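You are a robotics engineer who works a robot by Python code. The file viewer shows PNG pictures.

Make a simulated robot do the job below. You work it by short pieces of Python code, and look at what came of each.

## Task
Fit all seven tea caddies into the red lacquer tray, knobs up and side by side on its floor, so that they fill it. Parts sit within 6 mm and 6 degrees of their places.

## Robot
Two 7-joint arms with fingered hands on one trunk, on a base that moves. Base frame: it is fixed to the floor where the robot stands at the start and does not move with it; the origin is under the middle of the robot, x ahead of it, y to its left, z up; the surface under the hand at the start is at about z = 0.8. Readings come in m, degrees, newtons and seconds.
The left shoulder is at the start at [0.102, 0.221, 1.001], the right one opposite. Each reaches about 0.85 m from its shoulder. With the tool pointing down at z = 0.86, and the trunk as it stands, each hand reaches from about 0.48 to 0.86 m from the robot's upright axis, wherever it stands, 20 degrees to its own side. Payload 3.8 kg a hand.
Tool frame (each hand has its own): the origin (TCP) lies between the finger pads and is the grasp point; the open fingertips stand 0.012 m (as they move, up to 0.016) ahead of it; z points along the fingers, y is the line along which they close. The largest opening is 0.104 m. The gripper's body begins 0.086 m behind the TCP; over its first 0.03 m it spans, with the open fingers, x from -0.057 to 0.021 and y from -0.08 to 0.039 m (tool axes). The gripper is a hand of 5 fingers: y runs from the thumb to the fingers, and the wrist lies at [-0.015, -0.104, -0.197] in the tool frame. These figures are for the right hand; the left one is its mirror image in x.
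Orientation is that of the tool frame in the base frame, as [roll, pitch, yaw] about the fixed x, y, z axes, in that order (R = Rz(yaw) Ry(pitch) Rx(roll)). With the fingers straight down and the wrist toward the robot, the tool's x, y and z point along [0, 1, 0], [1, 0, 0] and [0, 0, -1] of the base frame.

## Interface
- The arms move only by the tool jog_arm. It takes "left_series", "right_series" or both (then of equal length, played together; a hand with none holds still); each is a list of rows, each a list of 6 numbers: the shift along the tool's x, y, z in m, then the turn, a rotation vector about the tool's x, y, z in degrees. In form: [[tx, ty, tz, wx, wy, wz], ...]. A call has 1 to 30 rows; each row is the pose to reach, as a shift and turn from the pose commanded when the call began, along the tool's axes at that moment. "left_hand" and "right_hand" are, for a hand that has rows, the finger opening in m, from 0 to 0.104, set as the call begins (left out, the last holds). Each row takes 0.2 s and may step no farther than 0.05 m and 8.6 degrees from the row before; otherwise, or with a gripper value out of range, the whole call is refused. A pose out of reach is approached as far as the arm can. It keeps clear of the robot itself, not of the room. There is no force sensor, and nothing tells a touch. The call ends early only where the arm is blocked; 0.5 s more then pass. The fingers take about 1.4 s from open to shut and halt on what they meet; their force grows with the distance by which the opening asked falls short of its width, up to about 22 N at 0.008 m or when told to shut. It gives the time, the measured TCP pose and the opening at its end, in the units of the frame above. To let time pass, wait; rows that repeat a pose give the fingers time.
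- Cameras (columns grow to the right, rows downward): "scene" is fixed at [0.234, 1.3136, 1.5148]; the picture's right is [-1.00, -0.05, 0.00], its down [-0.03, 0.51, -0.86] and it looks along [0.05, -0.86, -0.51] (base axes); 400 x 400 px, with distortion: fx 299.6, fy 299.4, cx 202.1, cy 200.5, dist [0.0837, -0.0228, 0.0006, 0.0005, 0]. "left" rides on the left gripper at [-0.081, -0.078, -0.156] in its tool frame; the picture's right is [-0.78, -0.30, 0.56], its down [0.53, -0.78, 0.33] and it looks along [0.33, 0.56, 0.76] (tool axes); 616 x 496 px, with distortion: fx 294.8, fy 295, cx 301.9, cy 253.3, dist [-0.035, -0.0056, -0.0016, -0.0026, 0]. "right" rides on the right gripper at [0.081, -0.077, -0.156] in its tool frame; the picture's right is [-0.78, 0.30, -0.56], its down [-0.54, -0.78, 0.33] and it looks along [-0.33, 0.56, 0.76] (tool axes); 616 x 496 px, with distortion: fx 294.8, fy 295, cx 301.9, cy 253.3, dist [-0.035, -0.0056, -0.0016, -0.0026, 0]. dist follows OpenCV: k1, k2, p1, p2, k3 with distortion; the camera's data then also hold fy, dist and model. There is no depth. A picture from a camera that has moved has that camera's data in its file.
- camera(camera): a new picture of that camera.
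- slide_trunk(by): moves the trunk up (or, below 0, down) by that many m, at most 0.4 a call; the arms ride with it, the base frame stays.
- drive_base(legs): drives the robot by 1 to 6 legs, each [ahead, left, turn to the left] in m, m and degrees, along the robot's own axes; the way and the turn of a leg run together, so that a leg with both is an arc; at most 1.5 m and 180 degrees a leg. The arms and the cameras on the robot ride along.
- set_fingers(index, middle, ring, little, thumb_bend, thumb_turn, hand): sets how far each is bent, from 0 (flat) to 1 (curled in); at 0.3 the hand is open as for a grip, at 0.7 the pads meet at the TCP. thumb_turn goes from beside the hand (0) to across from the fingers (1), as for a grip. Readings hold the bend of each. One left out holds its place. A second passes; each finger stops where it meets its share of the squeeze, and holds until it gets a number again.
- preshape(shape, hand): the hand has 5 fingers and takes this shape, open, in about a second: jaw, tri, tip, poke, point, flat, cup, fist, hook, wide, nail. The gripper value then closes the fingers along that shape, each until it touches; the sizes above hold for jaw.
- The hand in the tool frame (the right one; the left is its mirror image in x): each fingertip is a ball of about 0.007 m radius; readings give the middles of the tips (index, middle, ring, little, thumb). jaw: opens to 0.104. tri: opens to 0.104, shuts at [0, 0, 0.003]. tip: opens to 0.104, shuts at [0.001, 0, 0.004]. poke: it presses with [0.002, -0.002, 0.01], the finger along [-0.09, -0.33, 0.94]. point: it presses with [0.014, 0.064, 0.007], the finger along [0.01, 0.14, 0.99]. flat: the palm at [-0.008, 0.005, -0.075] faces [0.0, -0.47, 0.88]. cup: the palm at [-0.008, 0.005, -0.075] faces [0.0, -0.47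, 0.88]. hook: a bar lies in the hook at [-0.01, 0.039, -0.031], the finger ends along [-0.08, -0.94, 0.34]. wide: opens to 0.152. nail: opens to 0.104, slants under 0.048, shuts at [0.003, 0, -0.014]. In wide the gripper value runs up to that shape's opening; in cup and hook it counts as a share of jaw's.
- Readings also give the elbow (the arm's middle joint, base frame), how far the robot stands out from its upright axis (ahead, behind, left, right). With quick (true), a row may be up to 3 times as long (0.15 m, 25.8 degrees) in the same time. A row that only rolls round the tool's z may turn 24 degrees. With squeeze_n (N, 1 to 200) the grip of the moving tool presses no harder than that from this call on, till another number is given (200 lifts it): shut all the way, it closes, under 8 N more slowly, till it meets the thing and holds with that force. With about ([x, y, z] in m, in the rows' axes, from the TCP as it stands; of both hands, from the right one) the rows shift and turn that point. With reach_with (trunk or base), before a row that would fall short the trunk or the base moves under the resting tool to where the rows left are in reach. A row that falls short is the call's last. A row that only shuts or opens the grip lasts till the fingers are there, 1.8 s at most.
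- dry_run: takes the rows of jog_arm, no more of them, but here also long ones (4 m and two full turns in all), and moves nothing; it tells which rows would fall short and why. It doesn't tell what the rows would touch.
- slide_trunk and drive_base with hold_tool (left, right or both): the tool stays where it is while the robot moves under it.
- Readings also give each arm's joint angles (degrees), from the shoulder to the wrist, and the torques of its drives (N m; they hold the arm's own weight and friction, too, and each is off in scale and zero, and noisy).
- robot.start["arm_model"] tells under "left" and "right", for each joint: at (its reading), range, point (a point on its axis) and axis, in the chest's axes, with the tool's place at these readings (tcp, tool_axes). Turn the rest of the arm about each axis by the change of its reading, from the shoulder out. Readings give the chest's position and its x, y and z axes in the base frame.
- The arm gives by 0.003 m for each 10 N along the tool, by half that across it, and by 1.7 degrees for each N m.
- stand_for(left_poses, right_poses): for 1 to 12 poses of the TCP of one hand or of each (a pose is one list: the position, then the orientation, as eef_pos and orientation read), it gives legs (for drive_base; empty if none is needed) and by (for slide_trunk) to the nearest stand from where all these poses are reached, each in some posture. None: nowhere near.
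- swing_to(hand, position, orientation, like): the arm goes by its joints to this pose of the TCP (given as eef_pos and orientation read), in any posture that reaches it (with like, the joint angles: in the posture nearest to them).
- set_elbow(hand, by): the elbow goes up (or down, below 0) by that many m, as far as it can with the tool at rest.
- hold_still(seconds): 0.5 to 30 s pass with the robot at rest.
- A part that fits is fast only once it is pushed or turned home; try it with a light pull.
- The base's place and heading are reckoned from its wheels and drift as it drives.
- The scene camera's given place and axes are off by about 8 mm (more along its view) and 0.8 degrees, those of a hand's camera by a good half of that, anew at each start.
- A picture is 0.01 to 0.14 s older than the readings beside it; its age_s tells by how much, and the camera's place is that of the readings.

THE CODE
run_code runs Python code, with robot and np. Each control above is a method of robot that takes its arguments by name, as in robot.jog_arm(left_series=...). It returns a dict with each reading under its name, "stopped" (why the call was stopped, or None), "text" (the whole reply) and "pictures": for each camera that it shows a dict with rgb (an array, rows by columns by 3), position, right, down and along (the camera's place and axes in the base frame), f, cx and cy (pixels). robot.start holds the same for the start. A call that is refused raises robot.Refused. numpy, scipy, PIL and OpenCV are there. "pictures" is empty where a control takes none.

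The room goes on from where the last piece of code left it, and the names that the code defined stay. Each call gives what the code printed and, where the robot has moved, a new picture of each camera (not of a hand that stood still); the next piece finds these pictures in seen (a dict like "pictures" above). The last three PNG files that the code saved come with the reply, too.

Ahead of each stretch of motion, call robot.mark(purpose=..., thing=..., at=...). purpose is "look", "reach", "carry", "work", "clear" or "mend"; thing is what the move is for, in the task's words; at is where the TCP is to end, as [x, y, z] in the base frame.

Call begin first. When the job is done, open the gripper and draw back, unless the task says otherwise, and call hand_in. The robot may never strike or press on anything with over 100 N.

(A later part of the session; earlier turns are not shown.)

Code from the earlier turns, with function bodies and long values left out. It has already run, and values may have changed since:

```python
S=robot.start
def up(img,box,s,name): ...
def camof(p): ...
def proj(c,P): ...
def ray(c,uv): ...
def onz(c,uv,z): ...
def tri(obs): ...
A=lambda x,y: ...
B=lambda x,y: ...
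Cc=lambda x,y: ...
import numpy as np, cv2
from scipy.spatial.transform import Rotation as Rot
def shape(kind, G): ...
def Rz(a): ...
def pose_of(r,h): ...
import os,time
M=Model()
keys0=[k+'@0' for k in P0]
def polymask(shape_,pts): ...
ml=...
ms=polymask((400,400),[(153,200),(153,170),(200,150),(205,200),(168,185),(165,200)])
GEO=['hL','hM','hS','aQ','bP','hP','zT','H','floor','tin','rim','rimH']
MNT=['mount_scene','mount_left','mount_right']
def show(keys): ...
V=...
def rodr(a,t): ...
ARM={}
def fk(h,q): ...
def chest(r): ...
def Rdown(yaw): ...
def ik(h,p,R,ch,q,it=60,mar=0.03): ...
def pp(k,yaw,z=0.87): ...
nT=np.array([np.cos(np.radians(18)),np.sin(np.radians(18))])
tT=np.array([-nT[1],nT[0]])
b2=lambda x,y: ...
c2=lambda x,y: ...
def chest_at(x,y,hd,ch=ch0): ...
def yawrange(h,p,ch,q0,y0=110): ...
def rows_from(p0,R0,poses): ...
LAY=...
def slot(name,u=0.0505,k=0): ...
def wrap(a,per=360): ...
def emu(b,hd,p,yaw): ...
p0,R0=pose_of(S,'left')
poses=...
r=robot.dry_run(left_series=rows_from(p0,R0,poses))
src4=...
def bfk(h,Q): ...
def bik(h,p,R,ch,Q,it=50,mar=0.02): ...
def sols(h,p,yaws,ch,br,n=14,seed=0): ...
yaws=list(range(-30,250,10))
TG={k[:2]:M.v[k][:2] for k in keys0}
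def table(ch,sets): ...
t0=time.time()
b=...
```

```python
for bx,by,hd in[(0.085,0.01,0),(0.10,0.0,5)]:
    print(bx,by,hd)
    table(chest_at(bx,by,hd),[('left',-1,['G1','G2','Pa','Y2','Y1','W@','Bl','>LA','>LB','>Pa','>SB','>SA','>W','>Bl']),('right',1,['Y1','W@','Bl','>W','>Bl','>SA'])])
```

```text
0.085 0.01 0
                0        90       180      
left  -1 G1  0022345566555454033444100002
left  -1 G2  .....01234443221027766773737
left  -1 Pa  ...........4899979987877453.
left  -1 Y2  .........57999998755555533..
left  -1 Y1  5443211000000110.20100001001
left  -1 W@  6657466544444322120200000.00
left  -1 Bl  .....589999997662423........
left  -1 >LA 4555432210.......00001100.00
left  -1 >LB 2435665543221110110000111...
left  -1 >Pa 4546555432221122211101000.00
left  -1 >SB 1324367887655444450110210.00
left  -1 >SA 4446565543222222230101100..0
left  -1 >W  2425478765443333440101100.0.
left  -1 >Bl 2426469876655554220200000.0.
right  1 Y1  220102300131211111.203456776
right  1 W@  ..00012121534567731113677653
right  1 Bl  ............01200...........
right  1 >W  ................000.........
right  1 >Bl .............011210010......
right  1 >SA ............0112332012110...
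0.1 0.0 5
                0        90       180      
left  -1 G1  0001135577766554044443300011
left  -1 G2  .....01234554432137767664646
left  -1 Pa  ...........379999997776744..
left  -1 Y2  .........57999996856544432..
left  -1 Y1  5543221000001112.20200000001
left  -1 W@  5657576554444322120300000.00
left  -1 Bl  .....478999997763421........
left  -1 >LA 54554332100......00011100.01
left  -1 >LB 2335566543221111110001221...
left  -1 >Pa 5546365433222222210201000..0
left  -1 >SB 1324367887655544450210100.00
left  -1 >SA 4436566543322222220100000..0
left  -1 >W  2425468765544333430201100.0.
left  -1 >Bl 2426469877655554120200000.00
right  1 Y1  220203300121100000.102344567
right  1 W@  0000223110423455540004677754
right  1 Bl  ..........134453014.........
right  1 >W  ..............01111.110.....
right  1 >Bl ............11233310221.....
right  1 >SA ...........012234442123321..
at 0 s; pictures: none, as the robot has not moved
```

```python
src5=r'''
from scipy.spatial.transform import Slerp
LOG=[]
def upd(r):
    global cur
    cur=r; LOG.append({k:v for k,v in r.items() if k!='pictures'}); return r
def brief(r,hs=('left','right')):
    print('t',r['clock'],'stopped',r['stopped'],'chest',r['chest position'],'base',r['robot x, y, heading'])
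    for h in hs: print(h,r[h+'_eef_pos'],r[h+'_orientation'],'w',r[h+'_gripper_width'],'q',r[h+'_joint angles'],'elbow',r[h+'_elbow'])
def dense(p0,R0,wps,rc=0.04):
    # polyline with rounded corners; orientation slerped along the way
    P=[np.array(p0,float)]+[np.array(w[0],float) for w in wps]; Rs=[R0]+[w[1] for w in wps]
    pts=[];us=[]
    def seg(a,b,ua,ub,n=30):
        for f in np.linspace(0,1,n,endpoint=False): pts.append(a+f*(b-a)); us.append(ua+f*(ub-ua))
    a=P[0];ua=0
    for i in range(1,len(P)-1):
        l0=np.linalg.norm(P[i]-P[i-1]); l1=np.linalg.norm(P[i+1]-P[i]); r_=wps[i-1][2] if len(wps[i-1])>2 else rc
        f0=min(0.5,r_/max(l0,1e-6)); f1=min(0.5,r_/max(l1,1e-6))
        s_=P[i]+f0*(P[i-1]-P[i]); e_=P[i]+f1*(P[i+1]-P[i]); seg(a,s_,ua,i-f0)
        for f in np.linspace(0,1,30,endpoint=False):
            pts.append((1-f)**2*s_+2*f*(1-f)*P[i]+f*f*e_); us.append((1-f)**2*(i-f0)+2*f*(1-f)*i+f*f*(i+f1))
        a=e_;ua=i+f1
    seg(a,P[-1],ua,len(P)-1); pts.append(P[-1]); us.append(len(P)-1)
    return np.array(pts),np.array(us),Slerp(np.arange(len(P)),Rot.from_matrix(np.array(Rs)))
def plan(h,wps,v=0.04,w=7.0,n=None,start=None,nmin=2):
    p0,R0=start or pose_of(cur,h); pts,us,sl=dense(p0,R0,wps); Rr=sl(us)
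    c=np.r_[0,np.cumsum(np.maximum(np.linalg.norm(np.diff(pts,axis=0),axis=1)/v,np.degrees((Rr[:-1].inv()*Rr[1:]).magnitude())/w)+1e-9)]
    n=n or max(nmin,int(np.ceil(c[-1]/0.75)))
    t=np.linspace(0,1,201); sp=np.clip(np.minimum(t,1-t)/0.25,0,1); sp=sp*sp*(3-2*sp); s_=np.cumsum(sp); s_/=s_[-1]
    cc=np.interp(np.arange(1,n+1)/n,t,s_)*c[-1]
    return [(np.array([np.interp(x,c,pts[:,k]) for k in range(3)]),sl(min(np.interp(x,c,us),us[-1])).as_matrix()) for x in cc]
def torows(h,poses): return rows_from(*pose_of(cur,h),poses)
def dry(**k):
    r=robot.dry_run(**{h+'_series':torows(h,p) for h,p in k.items()}); print(r['text']); return r
def go(left=None,right=None,**k):
    a={}
    if left: a['left_series']=torows('left',left)
    if right: a['right_series']=torows('right',right)
    r=upd(robot.jog_arm(**a,**k)); brief(r,[h for h,p in(('left',left),('right',right)) if p]); return r
def L3(p): return [round(float(x),4) for x in p]
def simq(h,poses,q=None,ch=None):
    q=np.radians(cur[h+'_joint angles']) if q is None else q; ch=ch or chest(cur); out=[]
    for p,R in poses:
        q,ok=ik(h,p,R,ch,q,40,mar=0.0); el=ch[1]@fk(h,q)[2][3]+ch[0]; out.append((ok,np.degrees(q).round(0),el.round(3)))
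    return out,q
'''
open('lib5.py','w').write(src5); exec(src5)
upd(S)
k=M.v['Y1@0']
ps=plan('right',[([k[0],k[1],0.925],Rdown(110))])
ps2=plan('right',[([k[0],k[1],0.866],Rdown(110))],start=ps[-1])
dry(right=ps+ps2)
o,q=simq('right',ps+ps2)
for x in o: print(x)
bS=0.06*nT+0.17*tT
e1=emu(bS,18,[*slot('SB')[0],0.95],103); e2=emu(bS,18,[*slot('SB')[0],0.87],103); e3=emu(bS,18,[*M.v['Bl@0'][:2],0.95],105); e4=emu(bS,18,[*M.v['Bl@0'][:2],0.865],105)
dry(right=[ps[-1],ps2[-1],ps[-1],e1,e2,e1,e3,e4])
o,q=simq('right',[ps[-1],e1,e2,e1,e3,e4],q)
for x in o: print(x)
```

```text
every row is in reach
right fingertips at the last pose, as now bent (base frame): [[0.53, 0.054, 0.864], [0.537, 0.039, 0.863], [0.543, 0.023, 0.867], [0.546, 0.008, 0.886], [0.423, 0.009, 0.865]]
(True, array([ 139.,   14.,  -64.,   97.,  -94.,  114., -100.]), array([ 0.345, -0.266,  1.159]))
(True, array([ 135.,   17.,  -66.,  102.,  -96.,  110., -101.]), array([ 0.354, -0.281,  1.138]))
(True, array([ 130.,   20.,  -67.,  108.,  -99.,  105., -103.]), array([ 0.362, -0.297,  1.114]))
(True, array([ 125.,   23.,  -70.,  113., -102.,  101., -105.]), array([ 0.366, -0.312,  1.091]))
(True, array([ 121.,   26.,  -72.,  116., -106.,   96., -108.]), array([ 0.368, -0.326,  1.067]))
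(True, array([ 117.,   29.,  -75.,  118., -109.,   91., -111.]), array([ 0.367, -0.337,  1.047]))
(True, array([ 116.,   29.,  -75.,  119., -110.,   90., -112.]), array([ 0.367, -0.339,  1.043]))
(True, array([ 114.,   30.,  -78.,  121., -114.,   87., -111.]), array([ 0.367, -0.343,  1.029]))
(True, array([ 111.,   31.,  -81.,  122., -118.,   85., -109.]), array([ 0.367, -0.346,  1.016]))
every row is in reach
right fingertips at the last pose, as now bent (base frame): [[0.813, -0.301, 0.863], [0.813, -0.318, 0.862], [0.812, -0.335, 0.866], [0.81, -0.35, 0.885], [0.696, -0.301, 0.864]]
(True, array([ 116.,   29.,  -75.,  119., -110.,   90., -112.]), array([ 0.367, -0.34 ,  1.043]))
(True, array([ 120.,   18.,  -80.,   82., -116.,   91., -114.]), array([ 0.382, -0.286,  1.059]))
(True, array([ 113.,   21.,  -84.,   87., -122.,   85., -109.]), array([ 0.384, -0.297,  1.023]))
(True, array([ 120.,   18.,  -80.,   82., -116.,   90., -114.]), array([ 0.382, -0.286,  1.059]))
(True, array([ 117.,   38.,  -76.,   56., -108.,   74., -160.]), array([ 0.345, -0.379,  1.043]))
(True, array([ 109.,   42.,  -78.,   63., -110.,   66., -155.]), array([ 0.337, -0.396,  1.006]))
at 0 s; pictures: scene
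```

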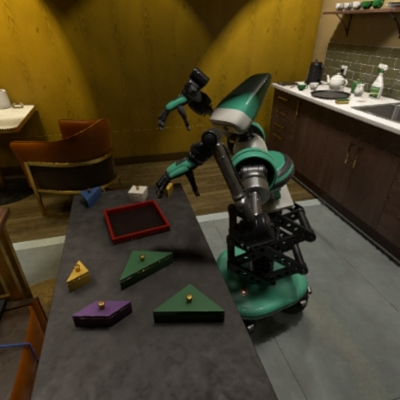

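```python
robot.mark(purpose='reach',thing='small yellow tea caddy (near right)',at=L3([k[0],k[1],0.866]))
r=upd(robot.preshape(shape='tri',hand='right')); print(r['right_fingertips'],r['right_bend'])
ps=plan('right',[([k[0],k[1],0.91],Rdown(110))])
r=go(right=ps,right_hand=0.04); print(r['right_fingertips'],r['right_bend']); print(r['pictures'].keys())
```

```text
[[0.0089, 0.0586, 0.0038], [-0.0094, 0.0595, 0.0043], [-0.0256, -0.0082, -0.0508], [-0.0375, -0.009, -0.0539], [0.0001, -0.059, 0.0023]] [0.31, 0.3, 0.92, 0.92, 0.3, 0.97]
t 3.0 stopped None chest [0.0644, -0.001, 1.0125] base [-0.0014, -0.0017, -0.1]
right [0.4796, 0.0289, 0.9122] [-179.9, -0.1, 110.1] w 0.0408 q [125.0, 31.4, -85.3, 119.6, -106.2, 81.3, -109.3] elbow [0.3591, -0.3481, 1.0774]
[[0.0094, 0.0278, 0.0036], [-0.0088, 0.0262, 0.0033], [-0.0246, -0.0073, -0.0541], [-0.037, -0.0076, -0.0609], [0.0002, -0.0282, 0.003]] [0.54, 0.55, 0.95, 0.96, 0.53, 1.0]
dict_keys([])
at 3 s; pictures: scene, right
```

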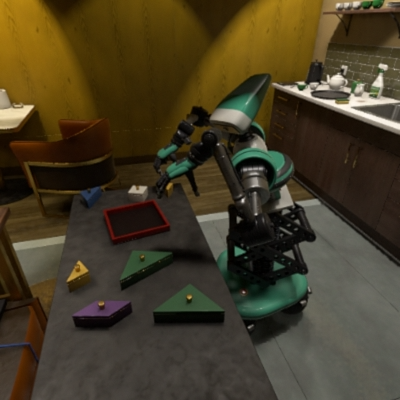

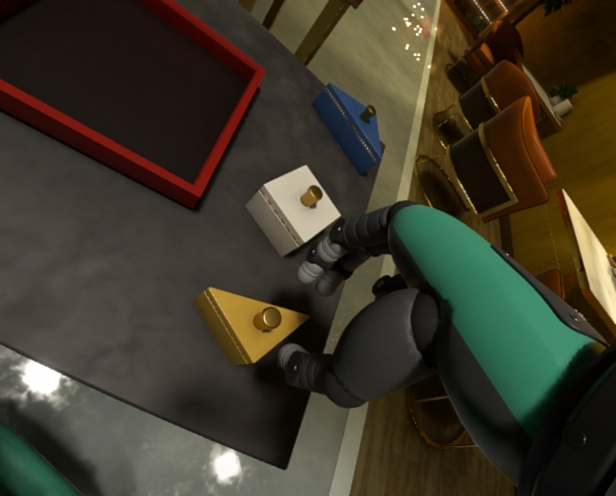

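```python
def snap(cam):
    r=upd(robot.camera(camera=cam)); return r,r['pictures'][cam]
r,p=snap('right'); print(r['right_eef_pos'],r['right_orientation'],p['position'])
OPEN=[(616,496),(518,496),(445,400),(432,378),(405,388),(360,408),(335,410),(318,396),(284,386),(274,352),(290,339),(312,350),(330,350),(345,322),(372,297),(370,280),(385,270),(385,258),(356,266),(335,298),(315,296),(294,278),(300,258),(330,224),(385,203),(405,197),(450,210),(500,243),(560,300),(616,345)]
def hmask(h,poly):
    q=np.array(poly,float)
    if h=='left': q[:,0]=np.where(q[:,0]>=616,-12,603.8-q[:,0])
    return cv2.dilate(polymask((496,616),q).astype(np.uint8),np.ones((7,7),np.uint8))>0
V=M.addview(p,'right',keys0,r,mask=hmask('right',OPEN))
VW=lambda:['view%d'%V['i'] for V in M.views if V['cam']!='scene']
M.fit(['mount_right','zT']+keys0+['tray@0'],M.views,rads=(5,3))
M.fit(GEO+MNT+keys0+['tray@0']+VW(),M.views,rads=(3,2,1.5))
show(GEO+MNT+keys0+['tray@0']+VW())
for V in M.views: rr=M.vres(V,raw=True); print(V['cam'],len(rr),np.median(np.abs(rr)))
def tips(r,h):
    p,R=pose_of(r,h); return np.array(r[h+'_fingertips'])@R.T+p
M.draw(V,'a.png',(170,140,410,420),5,1.5,extra=[tips(r,'right')])
M.draw(V,'b.png',(0,0,410,260),3,1.5)
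```

```text
Traceback (most recent call last):
  File "code15", line 4, in <module>
    r,p=snap('right'); print(r['right_eef_pos'],r['right_orientation'],p['position'])
                             ~^^^^^^^^^^^^^^^^^
KeyError: 'right_eef_pos'
at 3 s; pictures: none, as the robot has not moved
```

```python
print(LOG[-1]); LOG.pop(); cur=LOG[-1]
def snap(cam):
    return cur,robot.camera(camera=cam)['pictures'][cam]
r,p=snap('right'); print(r['right_eef_pos'],r['right_orientation'],p['position'],seen['right']['position'] if 'right' in seen else None)
pt,Rt=pose_of(r,'right'); print(Rt.T@(p['position']-pt), camof(p)['R']@Rt)
pt,Rt=pose_of(S,'right'); p_=S['pictures']['right']; print(Rt.T@(p_['position']-pt), camof(p_)['R']@Rt)
OPEN=[(616,496),(518,496),(445,400),(432,378),(405,388),(360,408),(335,410),(318,396),(284,386),(274,352),(290,339),(312,350),(330,350),(345,322),(372,297),(370,280),(385,270),(385,258),(356,266),(335,298),(315,296),(294,278),(300,258),(330,224),(385,203),(405,197),(450,210),(500,243),(560,300),(616,345)]
def hmask(h,poly):
    q=np.array(poly,float)
    if h=='left': q[:,0]=np.where(q[:,0]>=616,-12,603.8-q[:,0])
    return cv2.dilate(polymask((496,616),q).astype(np.uint8),np.ones((7,7),np.uint8))>0
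V=M.addview(p,'right',keys0,r,mask=hmask('right',OPEN))
VW=lambda:['view%d'%V['i'] for V in M.views if V['cam']!='scene']
M.fit(['mount_right','zT']+keys0+['tray@0'],M.views,rads=(5,3))
M.fit(GEO+MNT+keys0+['tray@0']+VW(),M.views,rads=(3,2,1.5))
show(GEO+MNT+keys0+['tray@0']+VW())
for V in M.views: rr=M.vres(V,raw=True); print(V['cam'],len(rr),np.median(np.abs(rr)))
def tips(r,h):
    p,R=pose_of(r,h); return np.array(r[h+'_fingertips'])@R.T+p
M.draw(V,'a.png',(170,140,410,420),5,1.5,extra=[tips(r,'right')])
M.draw(V,'b.png',(0,0,410,260),3,1.5)
```

```text
{'stopped': None, 'text': 'taken', 'taken': ''}
[0.4796, 0.0289, 0.9122] [-179.9, -0.1, 110.1] [0.3797 0.0771 1.0671] [0.3797 0.0771 1.0671]
[ 0.0799 -0.0775 -0.1546] [[-0.7761  0.2974 -0.556 ]
 [-0.5349 -0.7775  0.3308]
 [-0.3339  0.5541  0.7625]]
[ 0.0826 -0.0785 -0.1562] [[-0.7762  0.2955 -0.557 ]
 [-0.5339 -0.778   0.3312]
 [-0.3355  0.5544  0.7616]]
hL [0.1956] +- [0.0011]
hM [0.1402] +- [0.0013]
hS [0.0958] +- [0.0006]
aQ [0.0692] +- [0.0003]
bP [0.0971] +- [0.003]
hP [0.0484] +- [0.0022]
zT [0.8026] +- [0.0029]
H [0.0442] +- [0.0007]
floor [0.0056] +- [0.0021]
tin [0.205] +- [0.0007]
rim [0.008] +- [0.0001]
rimH [0.0282] +- [0.0007]
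mount_scene [-0.0015  0.0047 -0.0009 -0.0057 -0.0015  0.0087] +- [0.0037 0.0039 0.0053 0.0046 0.0043 0.006 ]
mount_left [ 0.004  -0.0011  0.0067 -0.0024 -0.0027  0.0025] +- [0.0028 0.0021 0.0028 0.002  0.0017 0.0025]
mount_right [-0.0044 -0.0034  0.0011 -0.0026 -0.0039  0.0054] +- [0.0026 0.0023 0.0029 0.0019 0.0018 0.0026]
G1@0 [ 0.4815  0.5656 -2.3863] +- [0.0021 0.0021 0.0067]
G2@0 [ 0.3137  0.7236 -3.0806] +- [0.0024 0.0027 0.0064]
Y2@0 [ 0.6697  0.6204 -4.673 ] +- [0.0031 0.0034 0.0549]
Pa@0 [0.5453 0.7571 0.0337] +- [0.0031 0.0029 0.0278]
W@0 [ 0.6131  0.0845 -0.0905] +- [0.0019 0.0019 0.0072]
Y1@0 [ 0.4857  0.0319 -4.1139] +- [0.0018 0.0017 0.0053]
Bl@0 [ 0.8234  0.1278 -1.6566] +- [0.0023 0.0023 0.0092]
tray@0 [0.5744 0.2939 0.4759] +- [0.0018 0.0018 0.0036]
view1 [-0.     -0.0007 -0.      0.0002  0.      0.0001] +- [0.0007 0.0007 0.0006 0.0003 0.0003 0.0003]
view2 [ 0.0001 -0.      0.0001 -0.     -0.      0.    ] +- [0.0007 0.0007 0.0007 0.0003 0.0003 0.0003]
view3 [-0.      0.0006  0.     -0.0003 -0.0001 -0.    ] +- [0.0007 0.0007 0.0006 0.0003 0.0003 0.0003]
scene 249 0.12624488362527936
right 456 0.11854422244121894
left 629 0.0710882817998485
right 510 0.1499703053705766
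at 3 s; pictures: a.png, b.png
```

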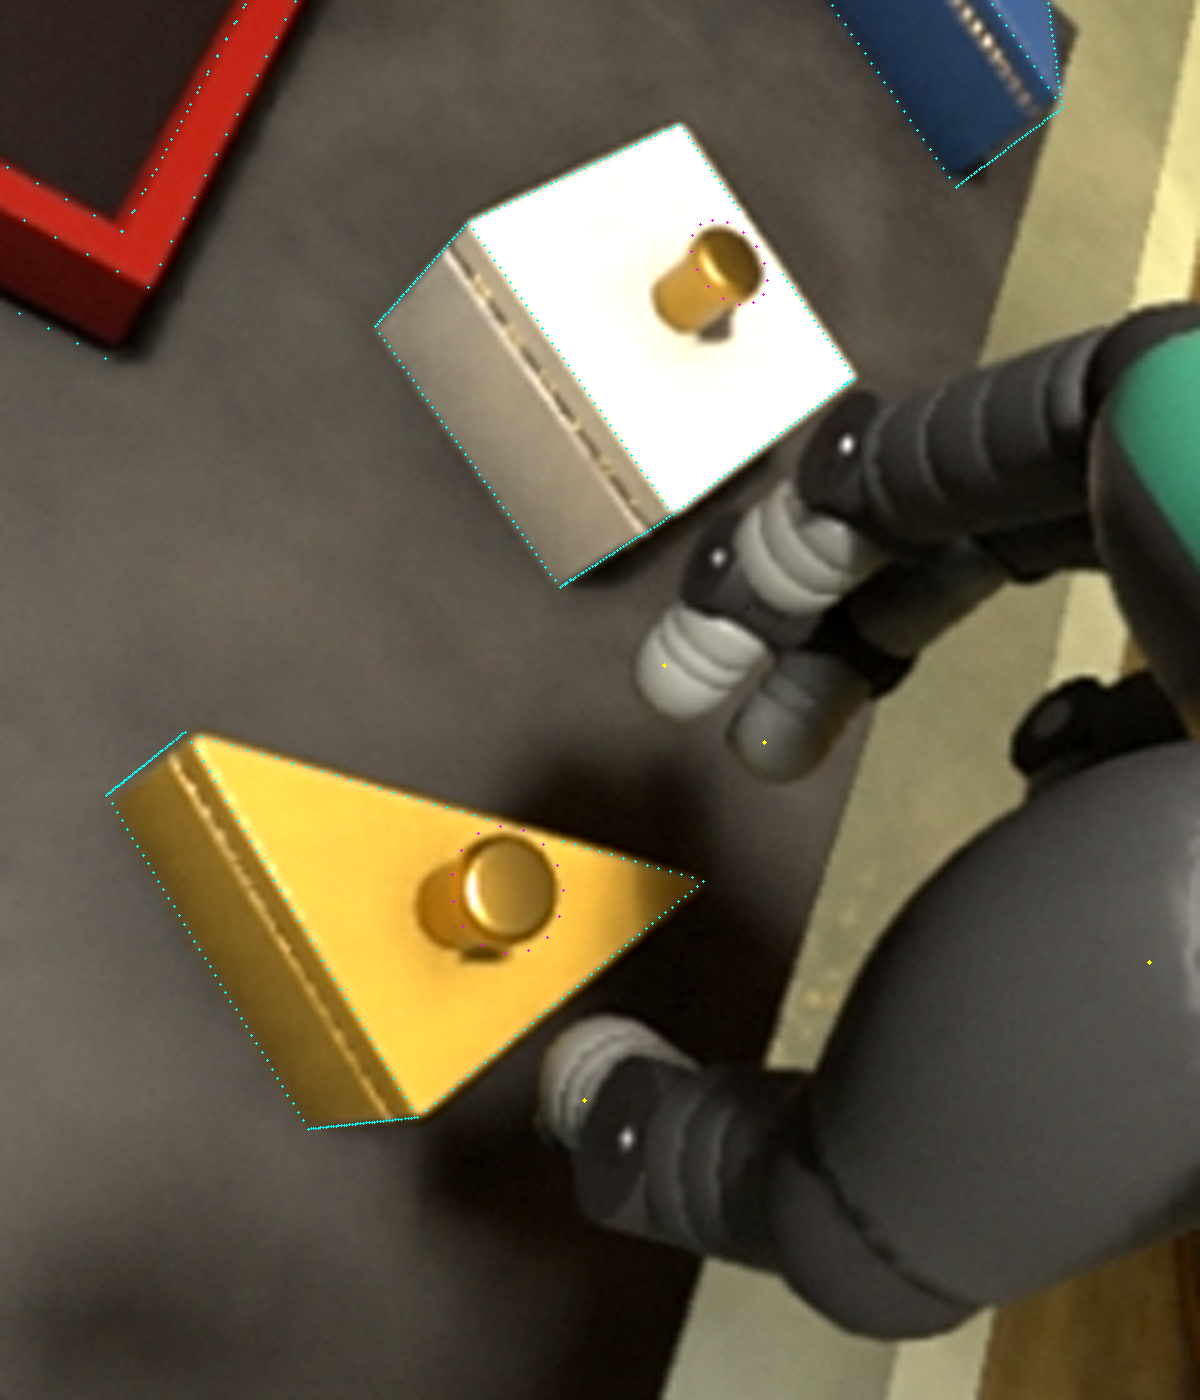

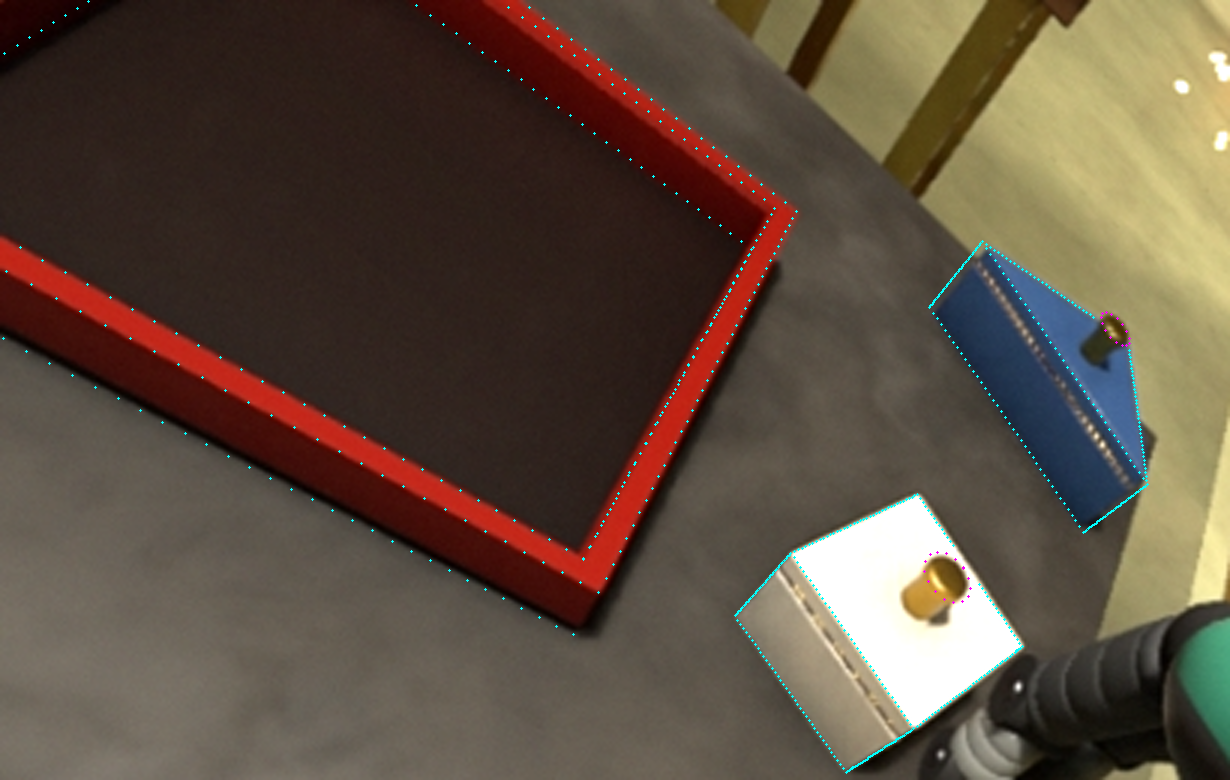

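```python
src6=r'''
MN={}
MN['right']=(np.array([0.081,-0.077,-0.156]),np.array([[-0.7762,0.2965,-0.5565],[-0.5344,-0.7778,0.331],[-0.3347,0.5543,0.762]]))
U,_,Vt=np.linalg.svd(MN['right'][1]); MN['right']=(MN['right'][0],U@Vt)
MN['left']=(np.array([-0.081,-0.0775,-0.156]),np.diag([-1,1,1.])@MN['right'][1]@np.diag([-1,1,1.]))
def toolest(r,pic,h):
    p1,R1=pose_of(r,h); c=camof(pic); R2=c['R'].T@MN[h][1]; p2=c['t']-R2@MN[h][0]
    return (p1+p2)/2,Rot.from_matrix([R1,R2]).mean().as_matrix()
class Model2(Model):
    def tool(s,V):
        p,R=V['T']; e=s.v['view%d'%V['i']]; p=p+e[3:]; R=Rot.from_rotvec(e[:3]).as_matrix()@R
        b=V.get('base')
        if b:
            bb=s.v[b]; Rb=Rz(bb[2]); o=np.array([0.55,0.29,0]); p=Rb@(p-o)+o+[bb[0],bb[1],0]; R=Rb@R
        return p,R
    def mount(s,h):
        m=s.v['mount_'+h]; t,R=MN[h]; return t+R.T@m[3:],Rot.from_rotvec(m[:3]).as_matrix()@R
    def cam(s,V):
        c=V['c']
        if V['cam']=='scene':
            m=s.v['mount_scene']; R=Rot.from_rotvec(m[:3]).as_matrix()@c['R']; t=c['t']+c['R'].T@m[3:]
            b=V.get('base')
            if b:
                bb=s.v[b]; Rb=Rz(bb[2]); o=np.array([0.55,0.29,0]); t=Rb@(t-o)+o+[bb[0],bb[1],0]; R=R@Rb.T
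            return dict(R=R,t=t,K=c['K'],d=c['d'])
        p,R=s.tool(V); t,Rm=s.mount(V['cam'])
        return dict(R=Rm@R.T,t=p+R@t,K=c['K'],d=c['d'])
    def frame(s,key,V=None):
        if '@h' in key:
            p=s.v[key]; R=Rot.from_rotvec([p[3],p[4],0]).as_matrix()@Rz(p[5])
            tp,tR=s.tool(V); F=tR@np.diag([1,-1,-1.]); return tp+F@p[:3],F@R
        return Model.frame(s,key,V)
    def addview(s,pic,cam,keys,r=None,mask=None,base=None,sig=(0.0015,0.0008)):
        V=Model.addview(s,pic,cam,keys,r,mask,base,sig)
        if cam!='scene': V['T']=toolest(r,pic,cam); V['tipobs']=[]; V['r']=r
        return V
    def vres(s,V,keys=None,raw=False):
        r=Model.vres(s,V,keys,raw)
        if not raw and V.get('tipobs'):
            t,R=s.mount(V['cam']); c=dict(R=R,t=t,K=V['c']['K'],d=V['c']['d'])
            r=np.concatenate([r]+[(proj(c,P)[0]-uv)/sg for P,uv,sg in V['tipobs']])
        return r
    def tips(s,V):
        p,R=s.tool(V); return np.array(V['r'][V['cam']+'_fingertips'])@R.T+p
'''
open('lib6.py','w').write(src6); exec(src6)
old=M; M=Model2(); M.linear=True; M.traykey='tray@0'
for k_ in old.v:
    if not k_.startswith('view'): M.v[k_]=old.v[k_].copy(); M.pr[k_]=old.pr[k_]
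Vs=M.addview(S['pictures']['scene'],'scene',keys0,S,mask=ms)
Vr=M.addview(S['pictures']['right'],'right',keys0,S)
Vl=M.addview(S['pictures']['left'],'left',keys0,S,mask=ml)
V=M.addview(p,'right',keys0,r,mask=hmask('right',OPEN))
z=lambda x,y:np.array([(x+.5)/5-.5+170,(y+.5)/5-.5+140])
V['tipobs']=[(np.array(r['right_fingertips'][0]),z(686,670),1.5),(np.array(r['right_fingertips'][1]),z(778,735),1.5)]
M.fit(MNT+['zT']+keys0+['tray@0']+VW(),M.views,rads=(5,3))
M.fit(GEO+MNT+keys0+['tray@0']+VW(),M.views,rads=(3,2,1.5))
show(GEO+MNT+keys0+['tray@0']+VW())
for V in M.views: rr=M.vres(V,raw=True); print(V['cam'],len(rr),np.median(np.abs(rr)))
print(M.vres(V)[-4:]*1.5, M.tool(V)[0])
M.draw(V,'a.png',(170,140,410,420),5,1.5,extra=[M.tips(V)])
```

```text
hL [0.1953] +- [0.0012]
hM [0.1395] +- [0.0013]
hS [0.0957] +- [0.0007]
aQ [0.069] +- [0.0004]
bP [0.097] +- [0.003]
hP [0.0483] +- [0.0022]
zT [0.8031] +- [0.0029]
H [0.0441] +- [0.0007]
floor [0.0058] +- [0.0021]
tin [0.2042] +- [0.0009]
rim [0.008] +- [0.0001]
rimH [0.0283] +- [0.0007]
mount_scene [-0.0017  0.0023 -0.0011 -0.0049 -0.0011  0.0083] +- [0.0037 0.0039 0.0054 0.0047 0.0043 0.0067]
mount_left [ 0.0039 -0.0017  0.0051 -0.0016  0.0001  0.001 ] +- [0.0029 0.0024 0.0029 0.0019 0.0017 0.0024]
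mount_right [-0.003  -0.0006  0.0012 -0.0049 -0.0028  0.0031] +- [0.0029 0.0024 0.0029 0.0008 0.001  0.0028]
G1@0 [ 0.4782  0.5663 -2.3871] +- [0.0024 0.0022 0.0066]
G2@0 [ 0.3109  0.7243 -3.0817] +- [0.0026 0.003  0.0064]
Y2@0 [ 0.6661  0.6208 -4.6749] +- [0.0035 0.0035 0.0548]
Pa@0 [0.5423 0.7574 0.0326] +- [0.0034 0.0032 0.0278]
W@0 [ 0.609   0.0863 -0.0904] +- [0.0022 0.0012 0.007 ]
Y1@0 [ 0.482   0.0338 -4.114 ] +- [0.0019 0.0012 0.0052]
Bl@0 [ 0.8181  0.1295 -1.658 ] +- [0.0029 0.0017 0.0091]
tray@0 [0.5704 0.2952 0.4753] +- [0.0022 0.0013 0.0035]
view1 [-0.0007 -0.0003 -0.0004  0.     -0.0006  0.0002] +- [0.0014 0.0013 0.0012 0.0007 0.0007 0.0007]
view2 [-0.0003  0.0002  0.0003  0.      0.0001  0.    ] +- [0.0015 0.0015 0.0015 0.0008 0.0008 0.0008]
view3 [ 0.0004  0.0003  0.0004 -0.0001  0.0006 -0.0003] +- [0.0013 0.0013 0.0012 0.0007 0.0007 0.0007]
scene 247 0.13096408004699364
right 456 0.1137282301298385
left 630 0.06711799663862372
right 508 0.1203081619476693
[-1.0855 -1.275   0.1774  0.8669] [0.4794 0.0289 0.9112]
at 3 s; pictures: a.png
```

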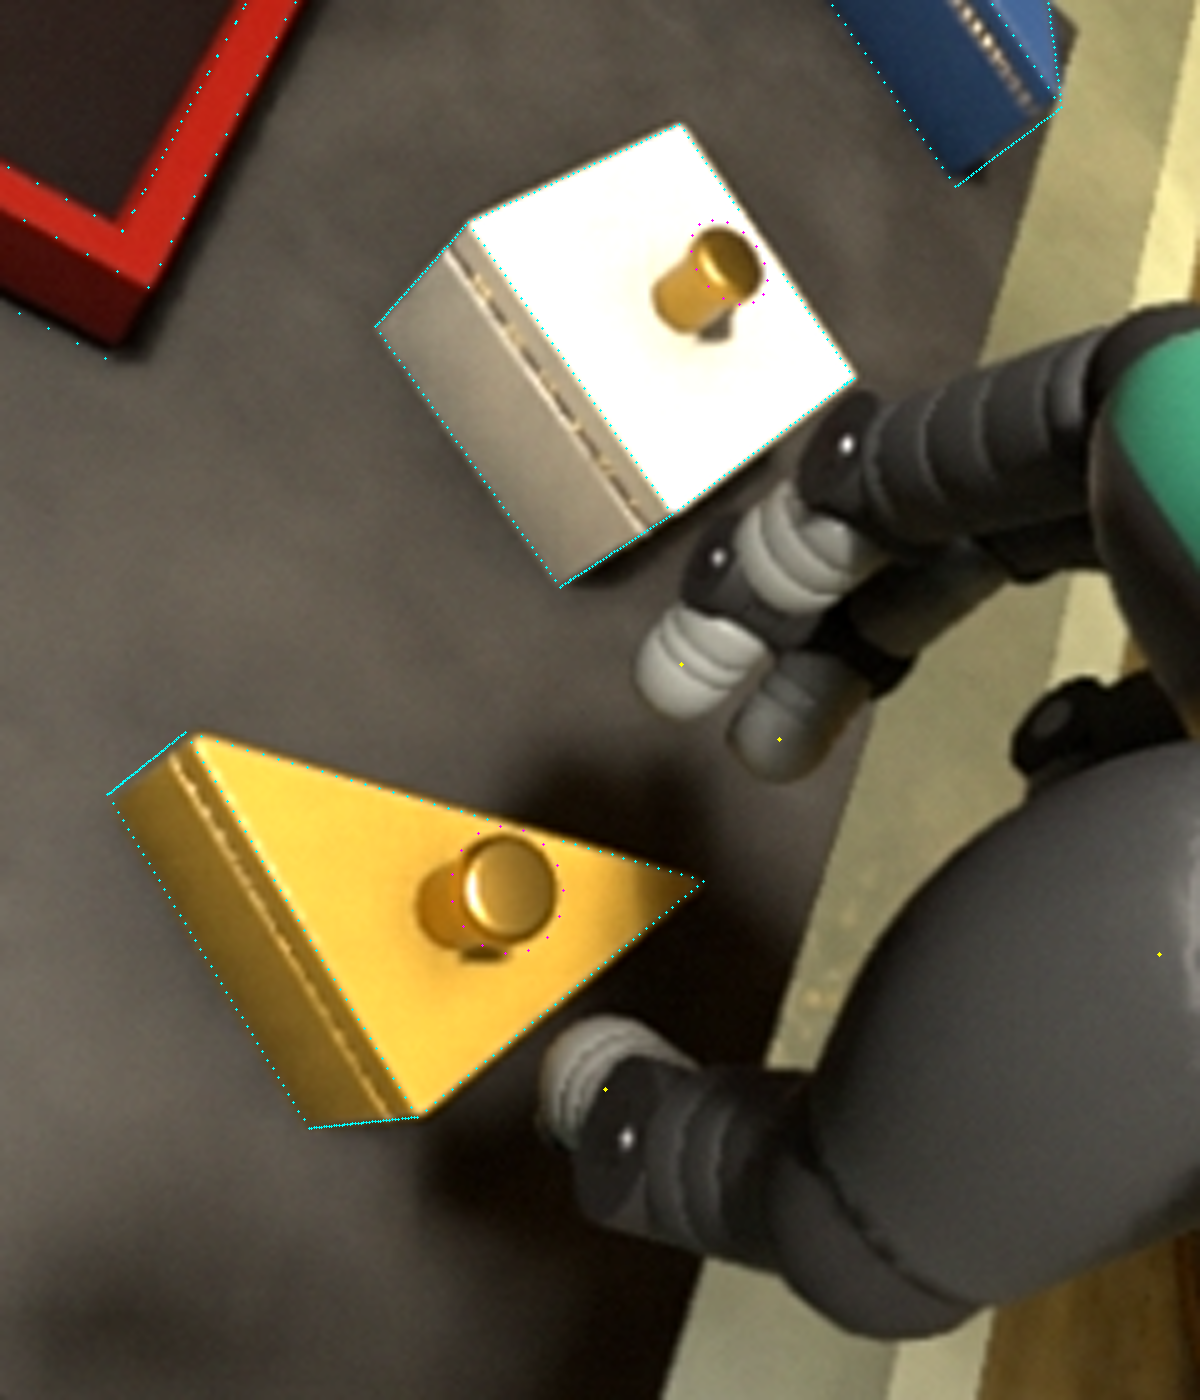

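```python
here={'right':M.tool(V),'left':M.tool(Vl)}
def torows(h,poses): return rows_from(*here[h],poses)
_plan=plan
def plan(h,wps,start=None,**k): return _plan(h,wps,start=start or here[h],**k)
def go(left=None,right=None,**k):
    a={}
    if left: a['left_series']=torows('left',left)
    if right: a['right_series']=torows('right',right)
    r=upd(robot.jog_arm(**a,**k)); brief(r,[h for h,p in(('left',left),('right',right)) if p])
    for h,p in(('left',left),('right',right)):
        if p:
            here[h]=p[-1]; e=pose_of(r,h); print(h,'reading - aim mm',((e[0]-p[-1][0])*1000).round(1),'deg',np.degrees(Rot.from_matrix(e[1]@p[-1][1].T).as_rotvec()).round(2))
    return r
lid=M.v['zT'][0]+M.v['H'][0]
k=M.v['Y1@0']
ps=plan('right',[([k[0],k[1],lid+0.035],Rdown(110)),([k[0],k[1],lid+0.0155],Rdown(110))],v=0.02)
r=go(right=ps)
r,p=snap('right')
V=M.addview(p,'right',keys0,r,mask=hmask('right',OPEN))
M.fit(['view%d'%V['i']],[V],rads=(5,3))
M.fit(GEO+MNT+keys0+['tray@0']+VW(),M.views,rads=(2,1.5))
show(['zT','H','mount_right','Y1@0']+VW()); print(M.tool(V)[0], M.tips(V))
M.draw(V,'a.png',(170,140,410,420),5,1.5,extra=[M.tips(V)])
```

```text
t 4.2 stopped None chest [0.0645, -0.0008, 1.0124] base [-0.0014, -0.0017, -0.1]
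right [0.4832, 0.0333, 0.8634] [179.8, 0.2, 110.0] w 0.0409 q [120.8, 30.7, -90.0, 121.3, -113.9, 78.5, -105.7] elbow [0.3638, -0.3439, 1.0538]
right reading - aim mm [ 1.2 -0.5  0.7] deg [-0.12 -0.26  0.  ]
zT [0.803] +- [0.0026]
H [0.044] +- [0.0005]
mount_right [-0.0023 -0.001   0.0015 -0.005  -0.0029  0.0029] +- [0.0026 0.0021 0.0028 0.0008 0.0009 0.0027]
Y1@0 [ 0.482   0.0336 -4.1137] +- [0.0018 0.0011 0.0047]
view1 [-0.0007 -0.0003 -0.0002  0.     -0.0006  0.0002] +- [0.0013 0.0013 0.0011 0.0006 0.0006 0.0007]
view2 [-0.0003  0.0002  0.0003  0.      0.0001  0.    ] +- [0.0015 0.0015 0.0015 0.0008 0.0008 0.0008]
view3 [ 0.0005  0.0005  0.0007 -0.0002  0.0004 -0.0003] +- [0.0012 0.0011 0.001  0.0005 0.0005 0.0006]
view4 [-0.0002 -0.0002 -0.0006  0.0001  0.0001  0.0001] +- [0.0012 0.0011 0.0011 0.0005 0.0005 0.0006]
[0.4825 0.0335 0.8626] [[ 0.5055  0.0519  0.8591]
 [ 0.5102  0.0342  0.8594]
 [ 0.4838  0.008   0.9167]
 [ 0.4877 -0.0037  0.9236]
 [ 0.456   0.0241  0.8594]]
at 4 s; pictures: scene, right, a.png
```

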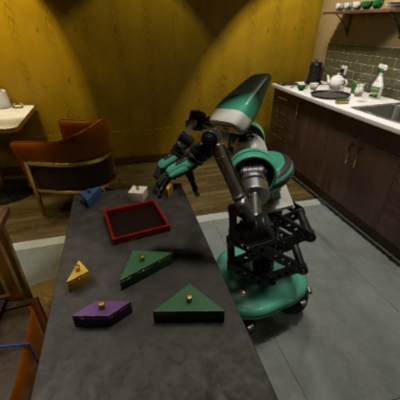

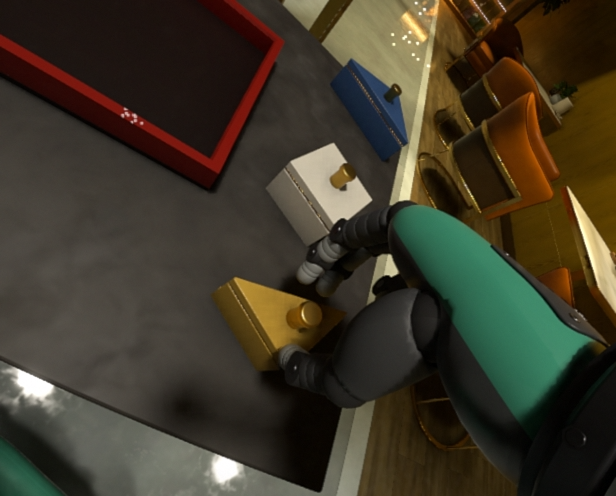

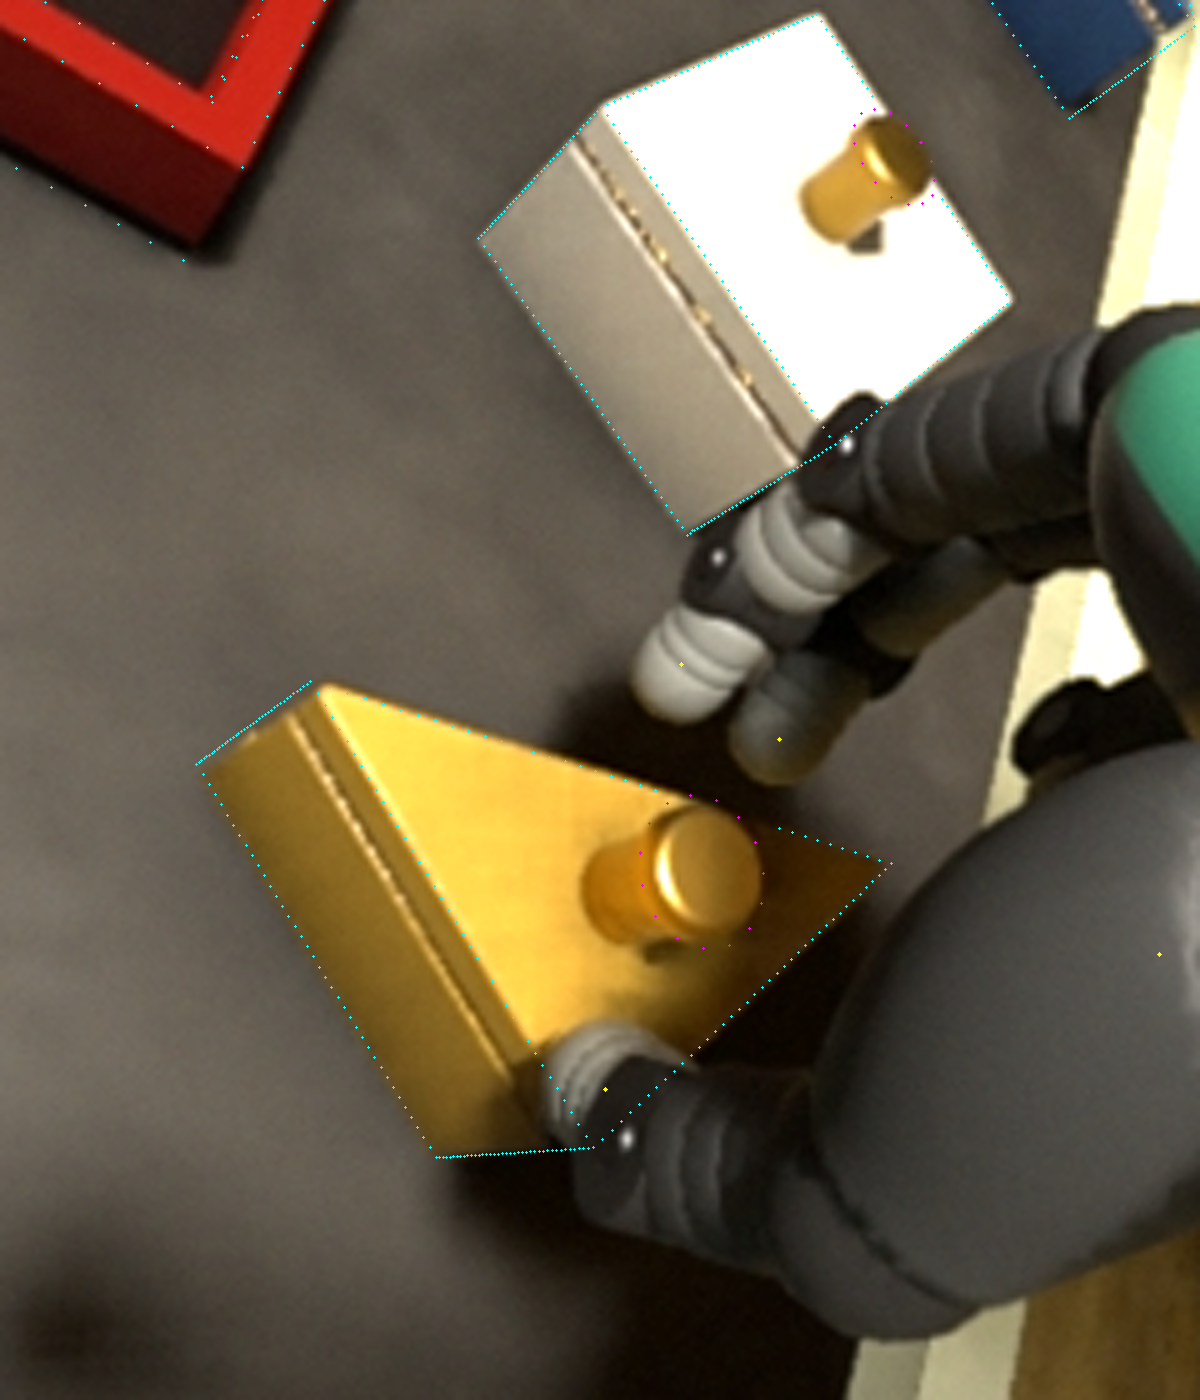

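```python
r=go(right=[here['right']],right_hand=0.0,squeeze_n=12); print(r['right_fingertips'])
r,p=snap('right'); up(p['rgb'],(170,140,410,420),5,'a.png')
```

```text
t 6.1 stopped None chest [0.0645, -0.0008, 1.0124] base [-0.0014, -0.0017, -0.1]
right [0.4831, 0.0333, 0.8633] [179.9, 0.2, 110.0] w 0.0078 q [120.8, 30.7, -90.0, 121.3, -113.9, 78.5, -105.7] elbow [0.3638, -0.3439, 1.0538]
right reading - aim mm [ 1.1 -0.5  0.6] deg [-0.15 -0.16  0.  ]
[[0.0087, 0.0047, 0.0039], [-0.0091, 0.0114, 0.0043], [-0.0253, -0.0071, -0.0556], [-0.036, -0.0079, -0.0627], [0.0007, -0.013, 0.0019]]
at 6 s; pictures: scene, right, a.png
```

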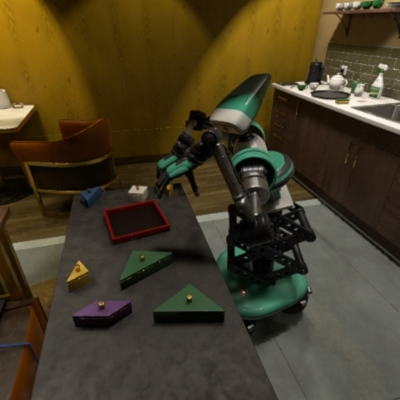

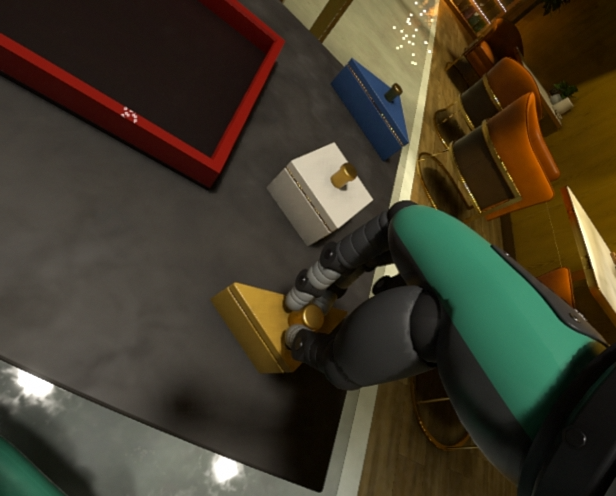

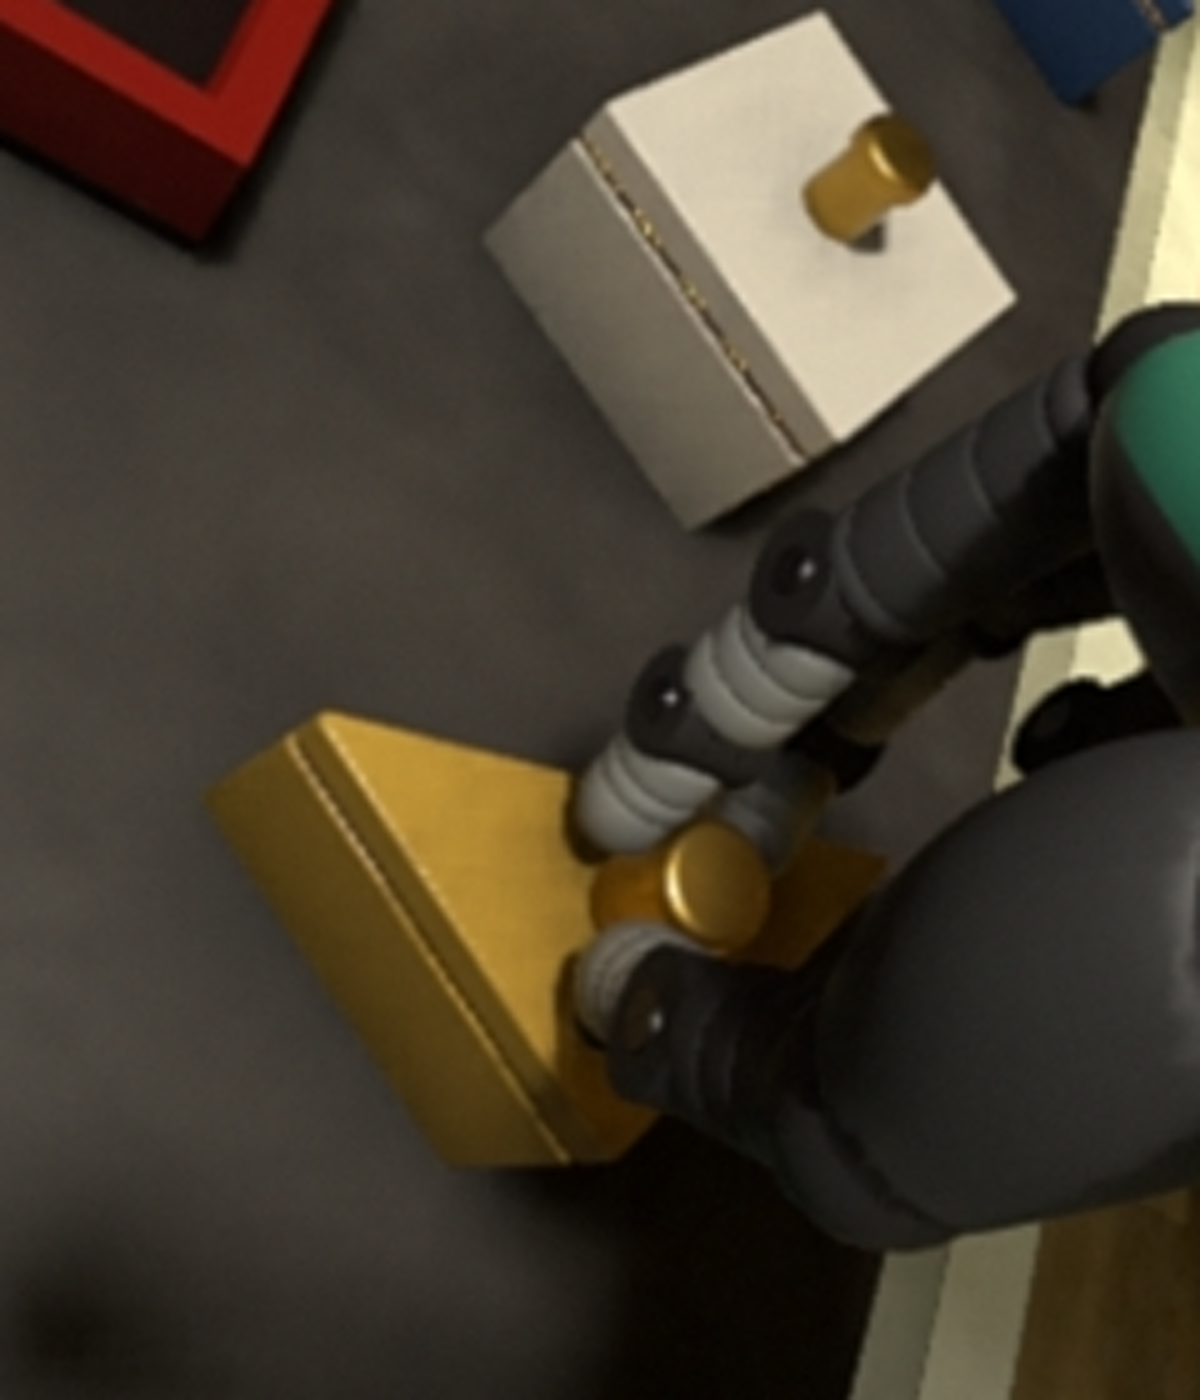

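```python
SHUT=[(616,496),(518,496),(445,400),(432,372),(405,380),(360,392),(340,390),(322,372),(290,355),(282,335),(286,312),(282,300),(292,280),(318,250),(345,232),(385,205),(405,197),(450,210),(500,243),(560,300),(616,345)]
FL=np.diag([1,-1,-1.])
def inhand_init(name,newkey,srckey,T):
    o,R=M.frame(srckey); F=T[1]@FL; t=F.T@(o-T[0]); Rr=F.T@R
    M.add(newkey,[*t,0,0,np.arctan2(Rr[1,0],Rr[0,0])],[.01,.01,.01,.2,.2,.5])
inhand_init('Y1','Y1@hr0','Y1@0',here['right'])
rest=[k_ for k_ in keys0 if k_!='Y1@0']
V=M.addview(p,'right',rest+['Y1@hr0'],r,mask=hmask('right',SHUT))
M.fit(['view%d'%V['i'],'Y1@hr0'],[V],rads=(8,6,4,3,2,1.5))
def showh(k_):
    v=M.v[k_]; print(k_,'mm',(v[:3]*1000).round(1),'deg',np.degrees(v[3:]).round(2),'+-',(M.sd[k_][:3]*1000).round(1),np.degrees(M.sd[k_][3:]).round(2))
showh('Y1@hr0')
M.draw(V,'a.png',(170,140,410,420),5,1.5,extra=[M.tips(V)])
# evenly spaced layout (tray frame), by LP
from scipy.optimize import linprog
SLK={'Pa':'P','Bl':'M','SA':'S','W':'Q','SB':'S','LA':'L','LB':'L'}
def layout(fixed={},wallw=1.0):
    G=M.G(); names=list(LAY); poly={n:shape(SLK[n],G)@Rz(np.radians(LAY[n][1]))[:2,:2].T for n in names}
    a=M.v['tin'][0]/2; A_=[];b_=[];lab=[]; N=len(names)
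    for i,n in enumerate(names):
        for d in([1,0],[-1,0],[0,1],[0,-1]):
            d=np.array(d); e=(poly[n]@d).max()
            if np.array(LAY[n][0])@d*0.05+e>0.09:
                row=np.zeros(2*N+1); row[2*i:2*i+2]=d; row[-1]=wallw; A_.append(row); b_.append(a-e); lab.append((n,'wall',tuple(d)))
        for j,m in enumerate(names[:i]):
            best=max(((np.array(LAY[m][0])*0.05+poly[m])@d).min()-((np.array(LAY[n][0])*0.05+poly[n])@d).max() for d in[np.array([np.cos(t),np.sin(t)]) for t in np.arange(8)*np.pi/4])
            ds=[np.array([np.cos(t),np.sin(t)]) for t in np.arange(8)*np.pi/4]
            gs=[((np.array(LAY[m][0])*0.05+poly[m])@d).min()-((np.array(LAY[n][0])*0.05+poly[n])@d).max() for d in ds]; d=ds[int(np.argmax(gs))]
            if best<0.01:
                row=np.zeros(2*N+1); row[2*i:2*i+2]=d; row[2*j:2*j+2]=-d; row[-1]=1; A_.append(row); b_.append((poly[m]@d).min()-(poly[n]@d).max()); lab.append((n,m))
    A_=np.array(A_);b_=np.array(b_)
    x0=np.concatenate([np.array(LAY[n][0])*0.0505 for n in names])
    from scipy.optimize import minimize
    f=lambda x:np.sum(np.exp(-((b_-A_[:,:-1]@(x0+x/1000))/A_[:,-1]*1000-2)/0.5))
    x=x0+minimize(f,np.zeros(2*N)).x/1000
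    return {n:x[2*i:2*i+2] for i,n in enumerate(names)},list(zip(lab,((b_-A_[:,:-1]@x)*1000).round(1)))
LY,gp=layout(wallw=0.8); print({n:(v*1000).round(1).tolist() for n,v in LY.items()}); print(gp)
print({n:((v-np.array(LAY[n][0])*0.05)*1000).round(1).tolist() for n,v in LY.items()})
```

```text
Y1@hr0 mm [ 11.2  -6.8 -18.9] deg [ 1.88  0.96 15.94] +- [4.2 2.5 8.7] [5.68 9.49 5.54]
{'Pa': [-26.7, -75.8], 'Bl': [67.2, -67.2], 'SA': [-0.9, -33.1], 'W': [49.8, 0.9], 'SB': [84.0, 51.5], 'LA': [-67.8, 0.9], 'LB': [-1.0, 67.7]}
[(('Pa', 'wall', (np.int64(-1), np.int64(0))), np.float64(2.7)), (('Pa', 'wall', (np.int64(0), np.int64(-1))), np.float64(2.2)), (('Bl', 'wall', (np.int64(1), np.int64(0))), np.float64(2.0)), (('Bl', 'wall', (np.int64(0), np.int64(-1))), np.float64(2.0)), (('Bl', 'Pa'), np.float64(2.7)), (('SA', 'Pa'), np.float64(2.5)), (('SA', 'Bl'), np.float64(3.6)), (('W', 'wall', (np.int64(1), np.int64(0))), np.float64(3.5)), (('W', 'Pa'), np.float64(5.4)), (('W', 'Bl'), np.float64(2.6)), (('W', 'SA'), np.float64(2.7)), (('SB', 'wall', (np.int64(1), np.int64(0))), np.float64(2.2)), (('SB', 'wall', (np.int64(0), np.int64(1))), np.float64(2.7)), (('SB', 'Bl'), np.float64(4.7)), (('SB', 'W'), np.float64(2.7)), (('LA', 'wall', (np.int64(-1), np.int64(0))), np.float64(1.9)), (('LA', 'wall', (np.int64(0), np.int64(1))), np.float64(3.7)), (('LA', 'wall', (np.int64(0), np.int64(-1))), np.float64(5.4)), (('LA', 'Pa'), np.float64(2.9)), (('LA', 'SA'), np.float64(2.7)), (('LA', 'W'), np.float64(3.6)), (('LB', 'wall', (np.int64(1), np.int64(0))), np.float64(5.6)), (('LB', 'wall', (np.int64(-1), np.int64(0))), np.float64(3.5)), (('LB', 'wall', (np.int64(0), np.int64(1))), np.float64(1.9)), (('LB', 'SA'), np.float64(3.8)), (('LB', 'W'), np.float64(2.6)), (('LB', 'SB'), np.float64(3.0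)), (('LB', 'LA'), np.float64(2.4))]
{'Pa': [-1.7, -0.8], 'Bl': [0.5, -0.5], 'SA': [-0.9, 0.2], 'W': [-0.2, 0.9], 'SB': [0.6, 1.5], 'LA': [-1.1, 0.9], 'LB': [-1.0, 1.1]}
at 6 s; pictures: a.png
```

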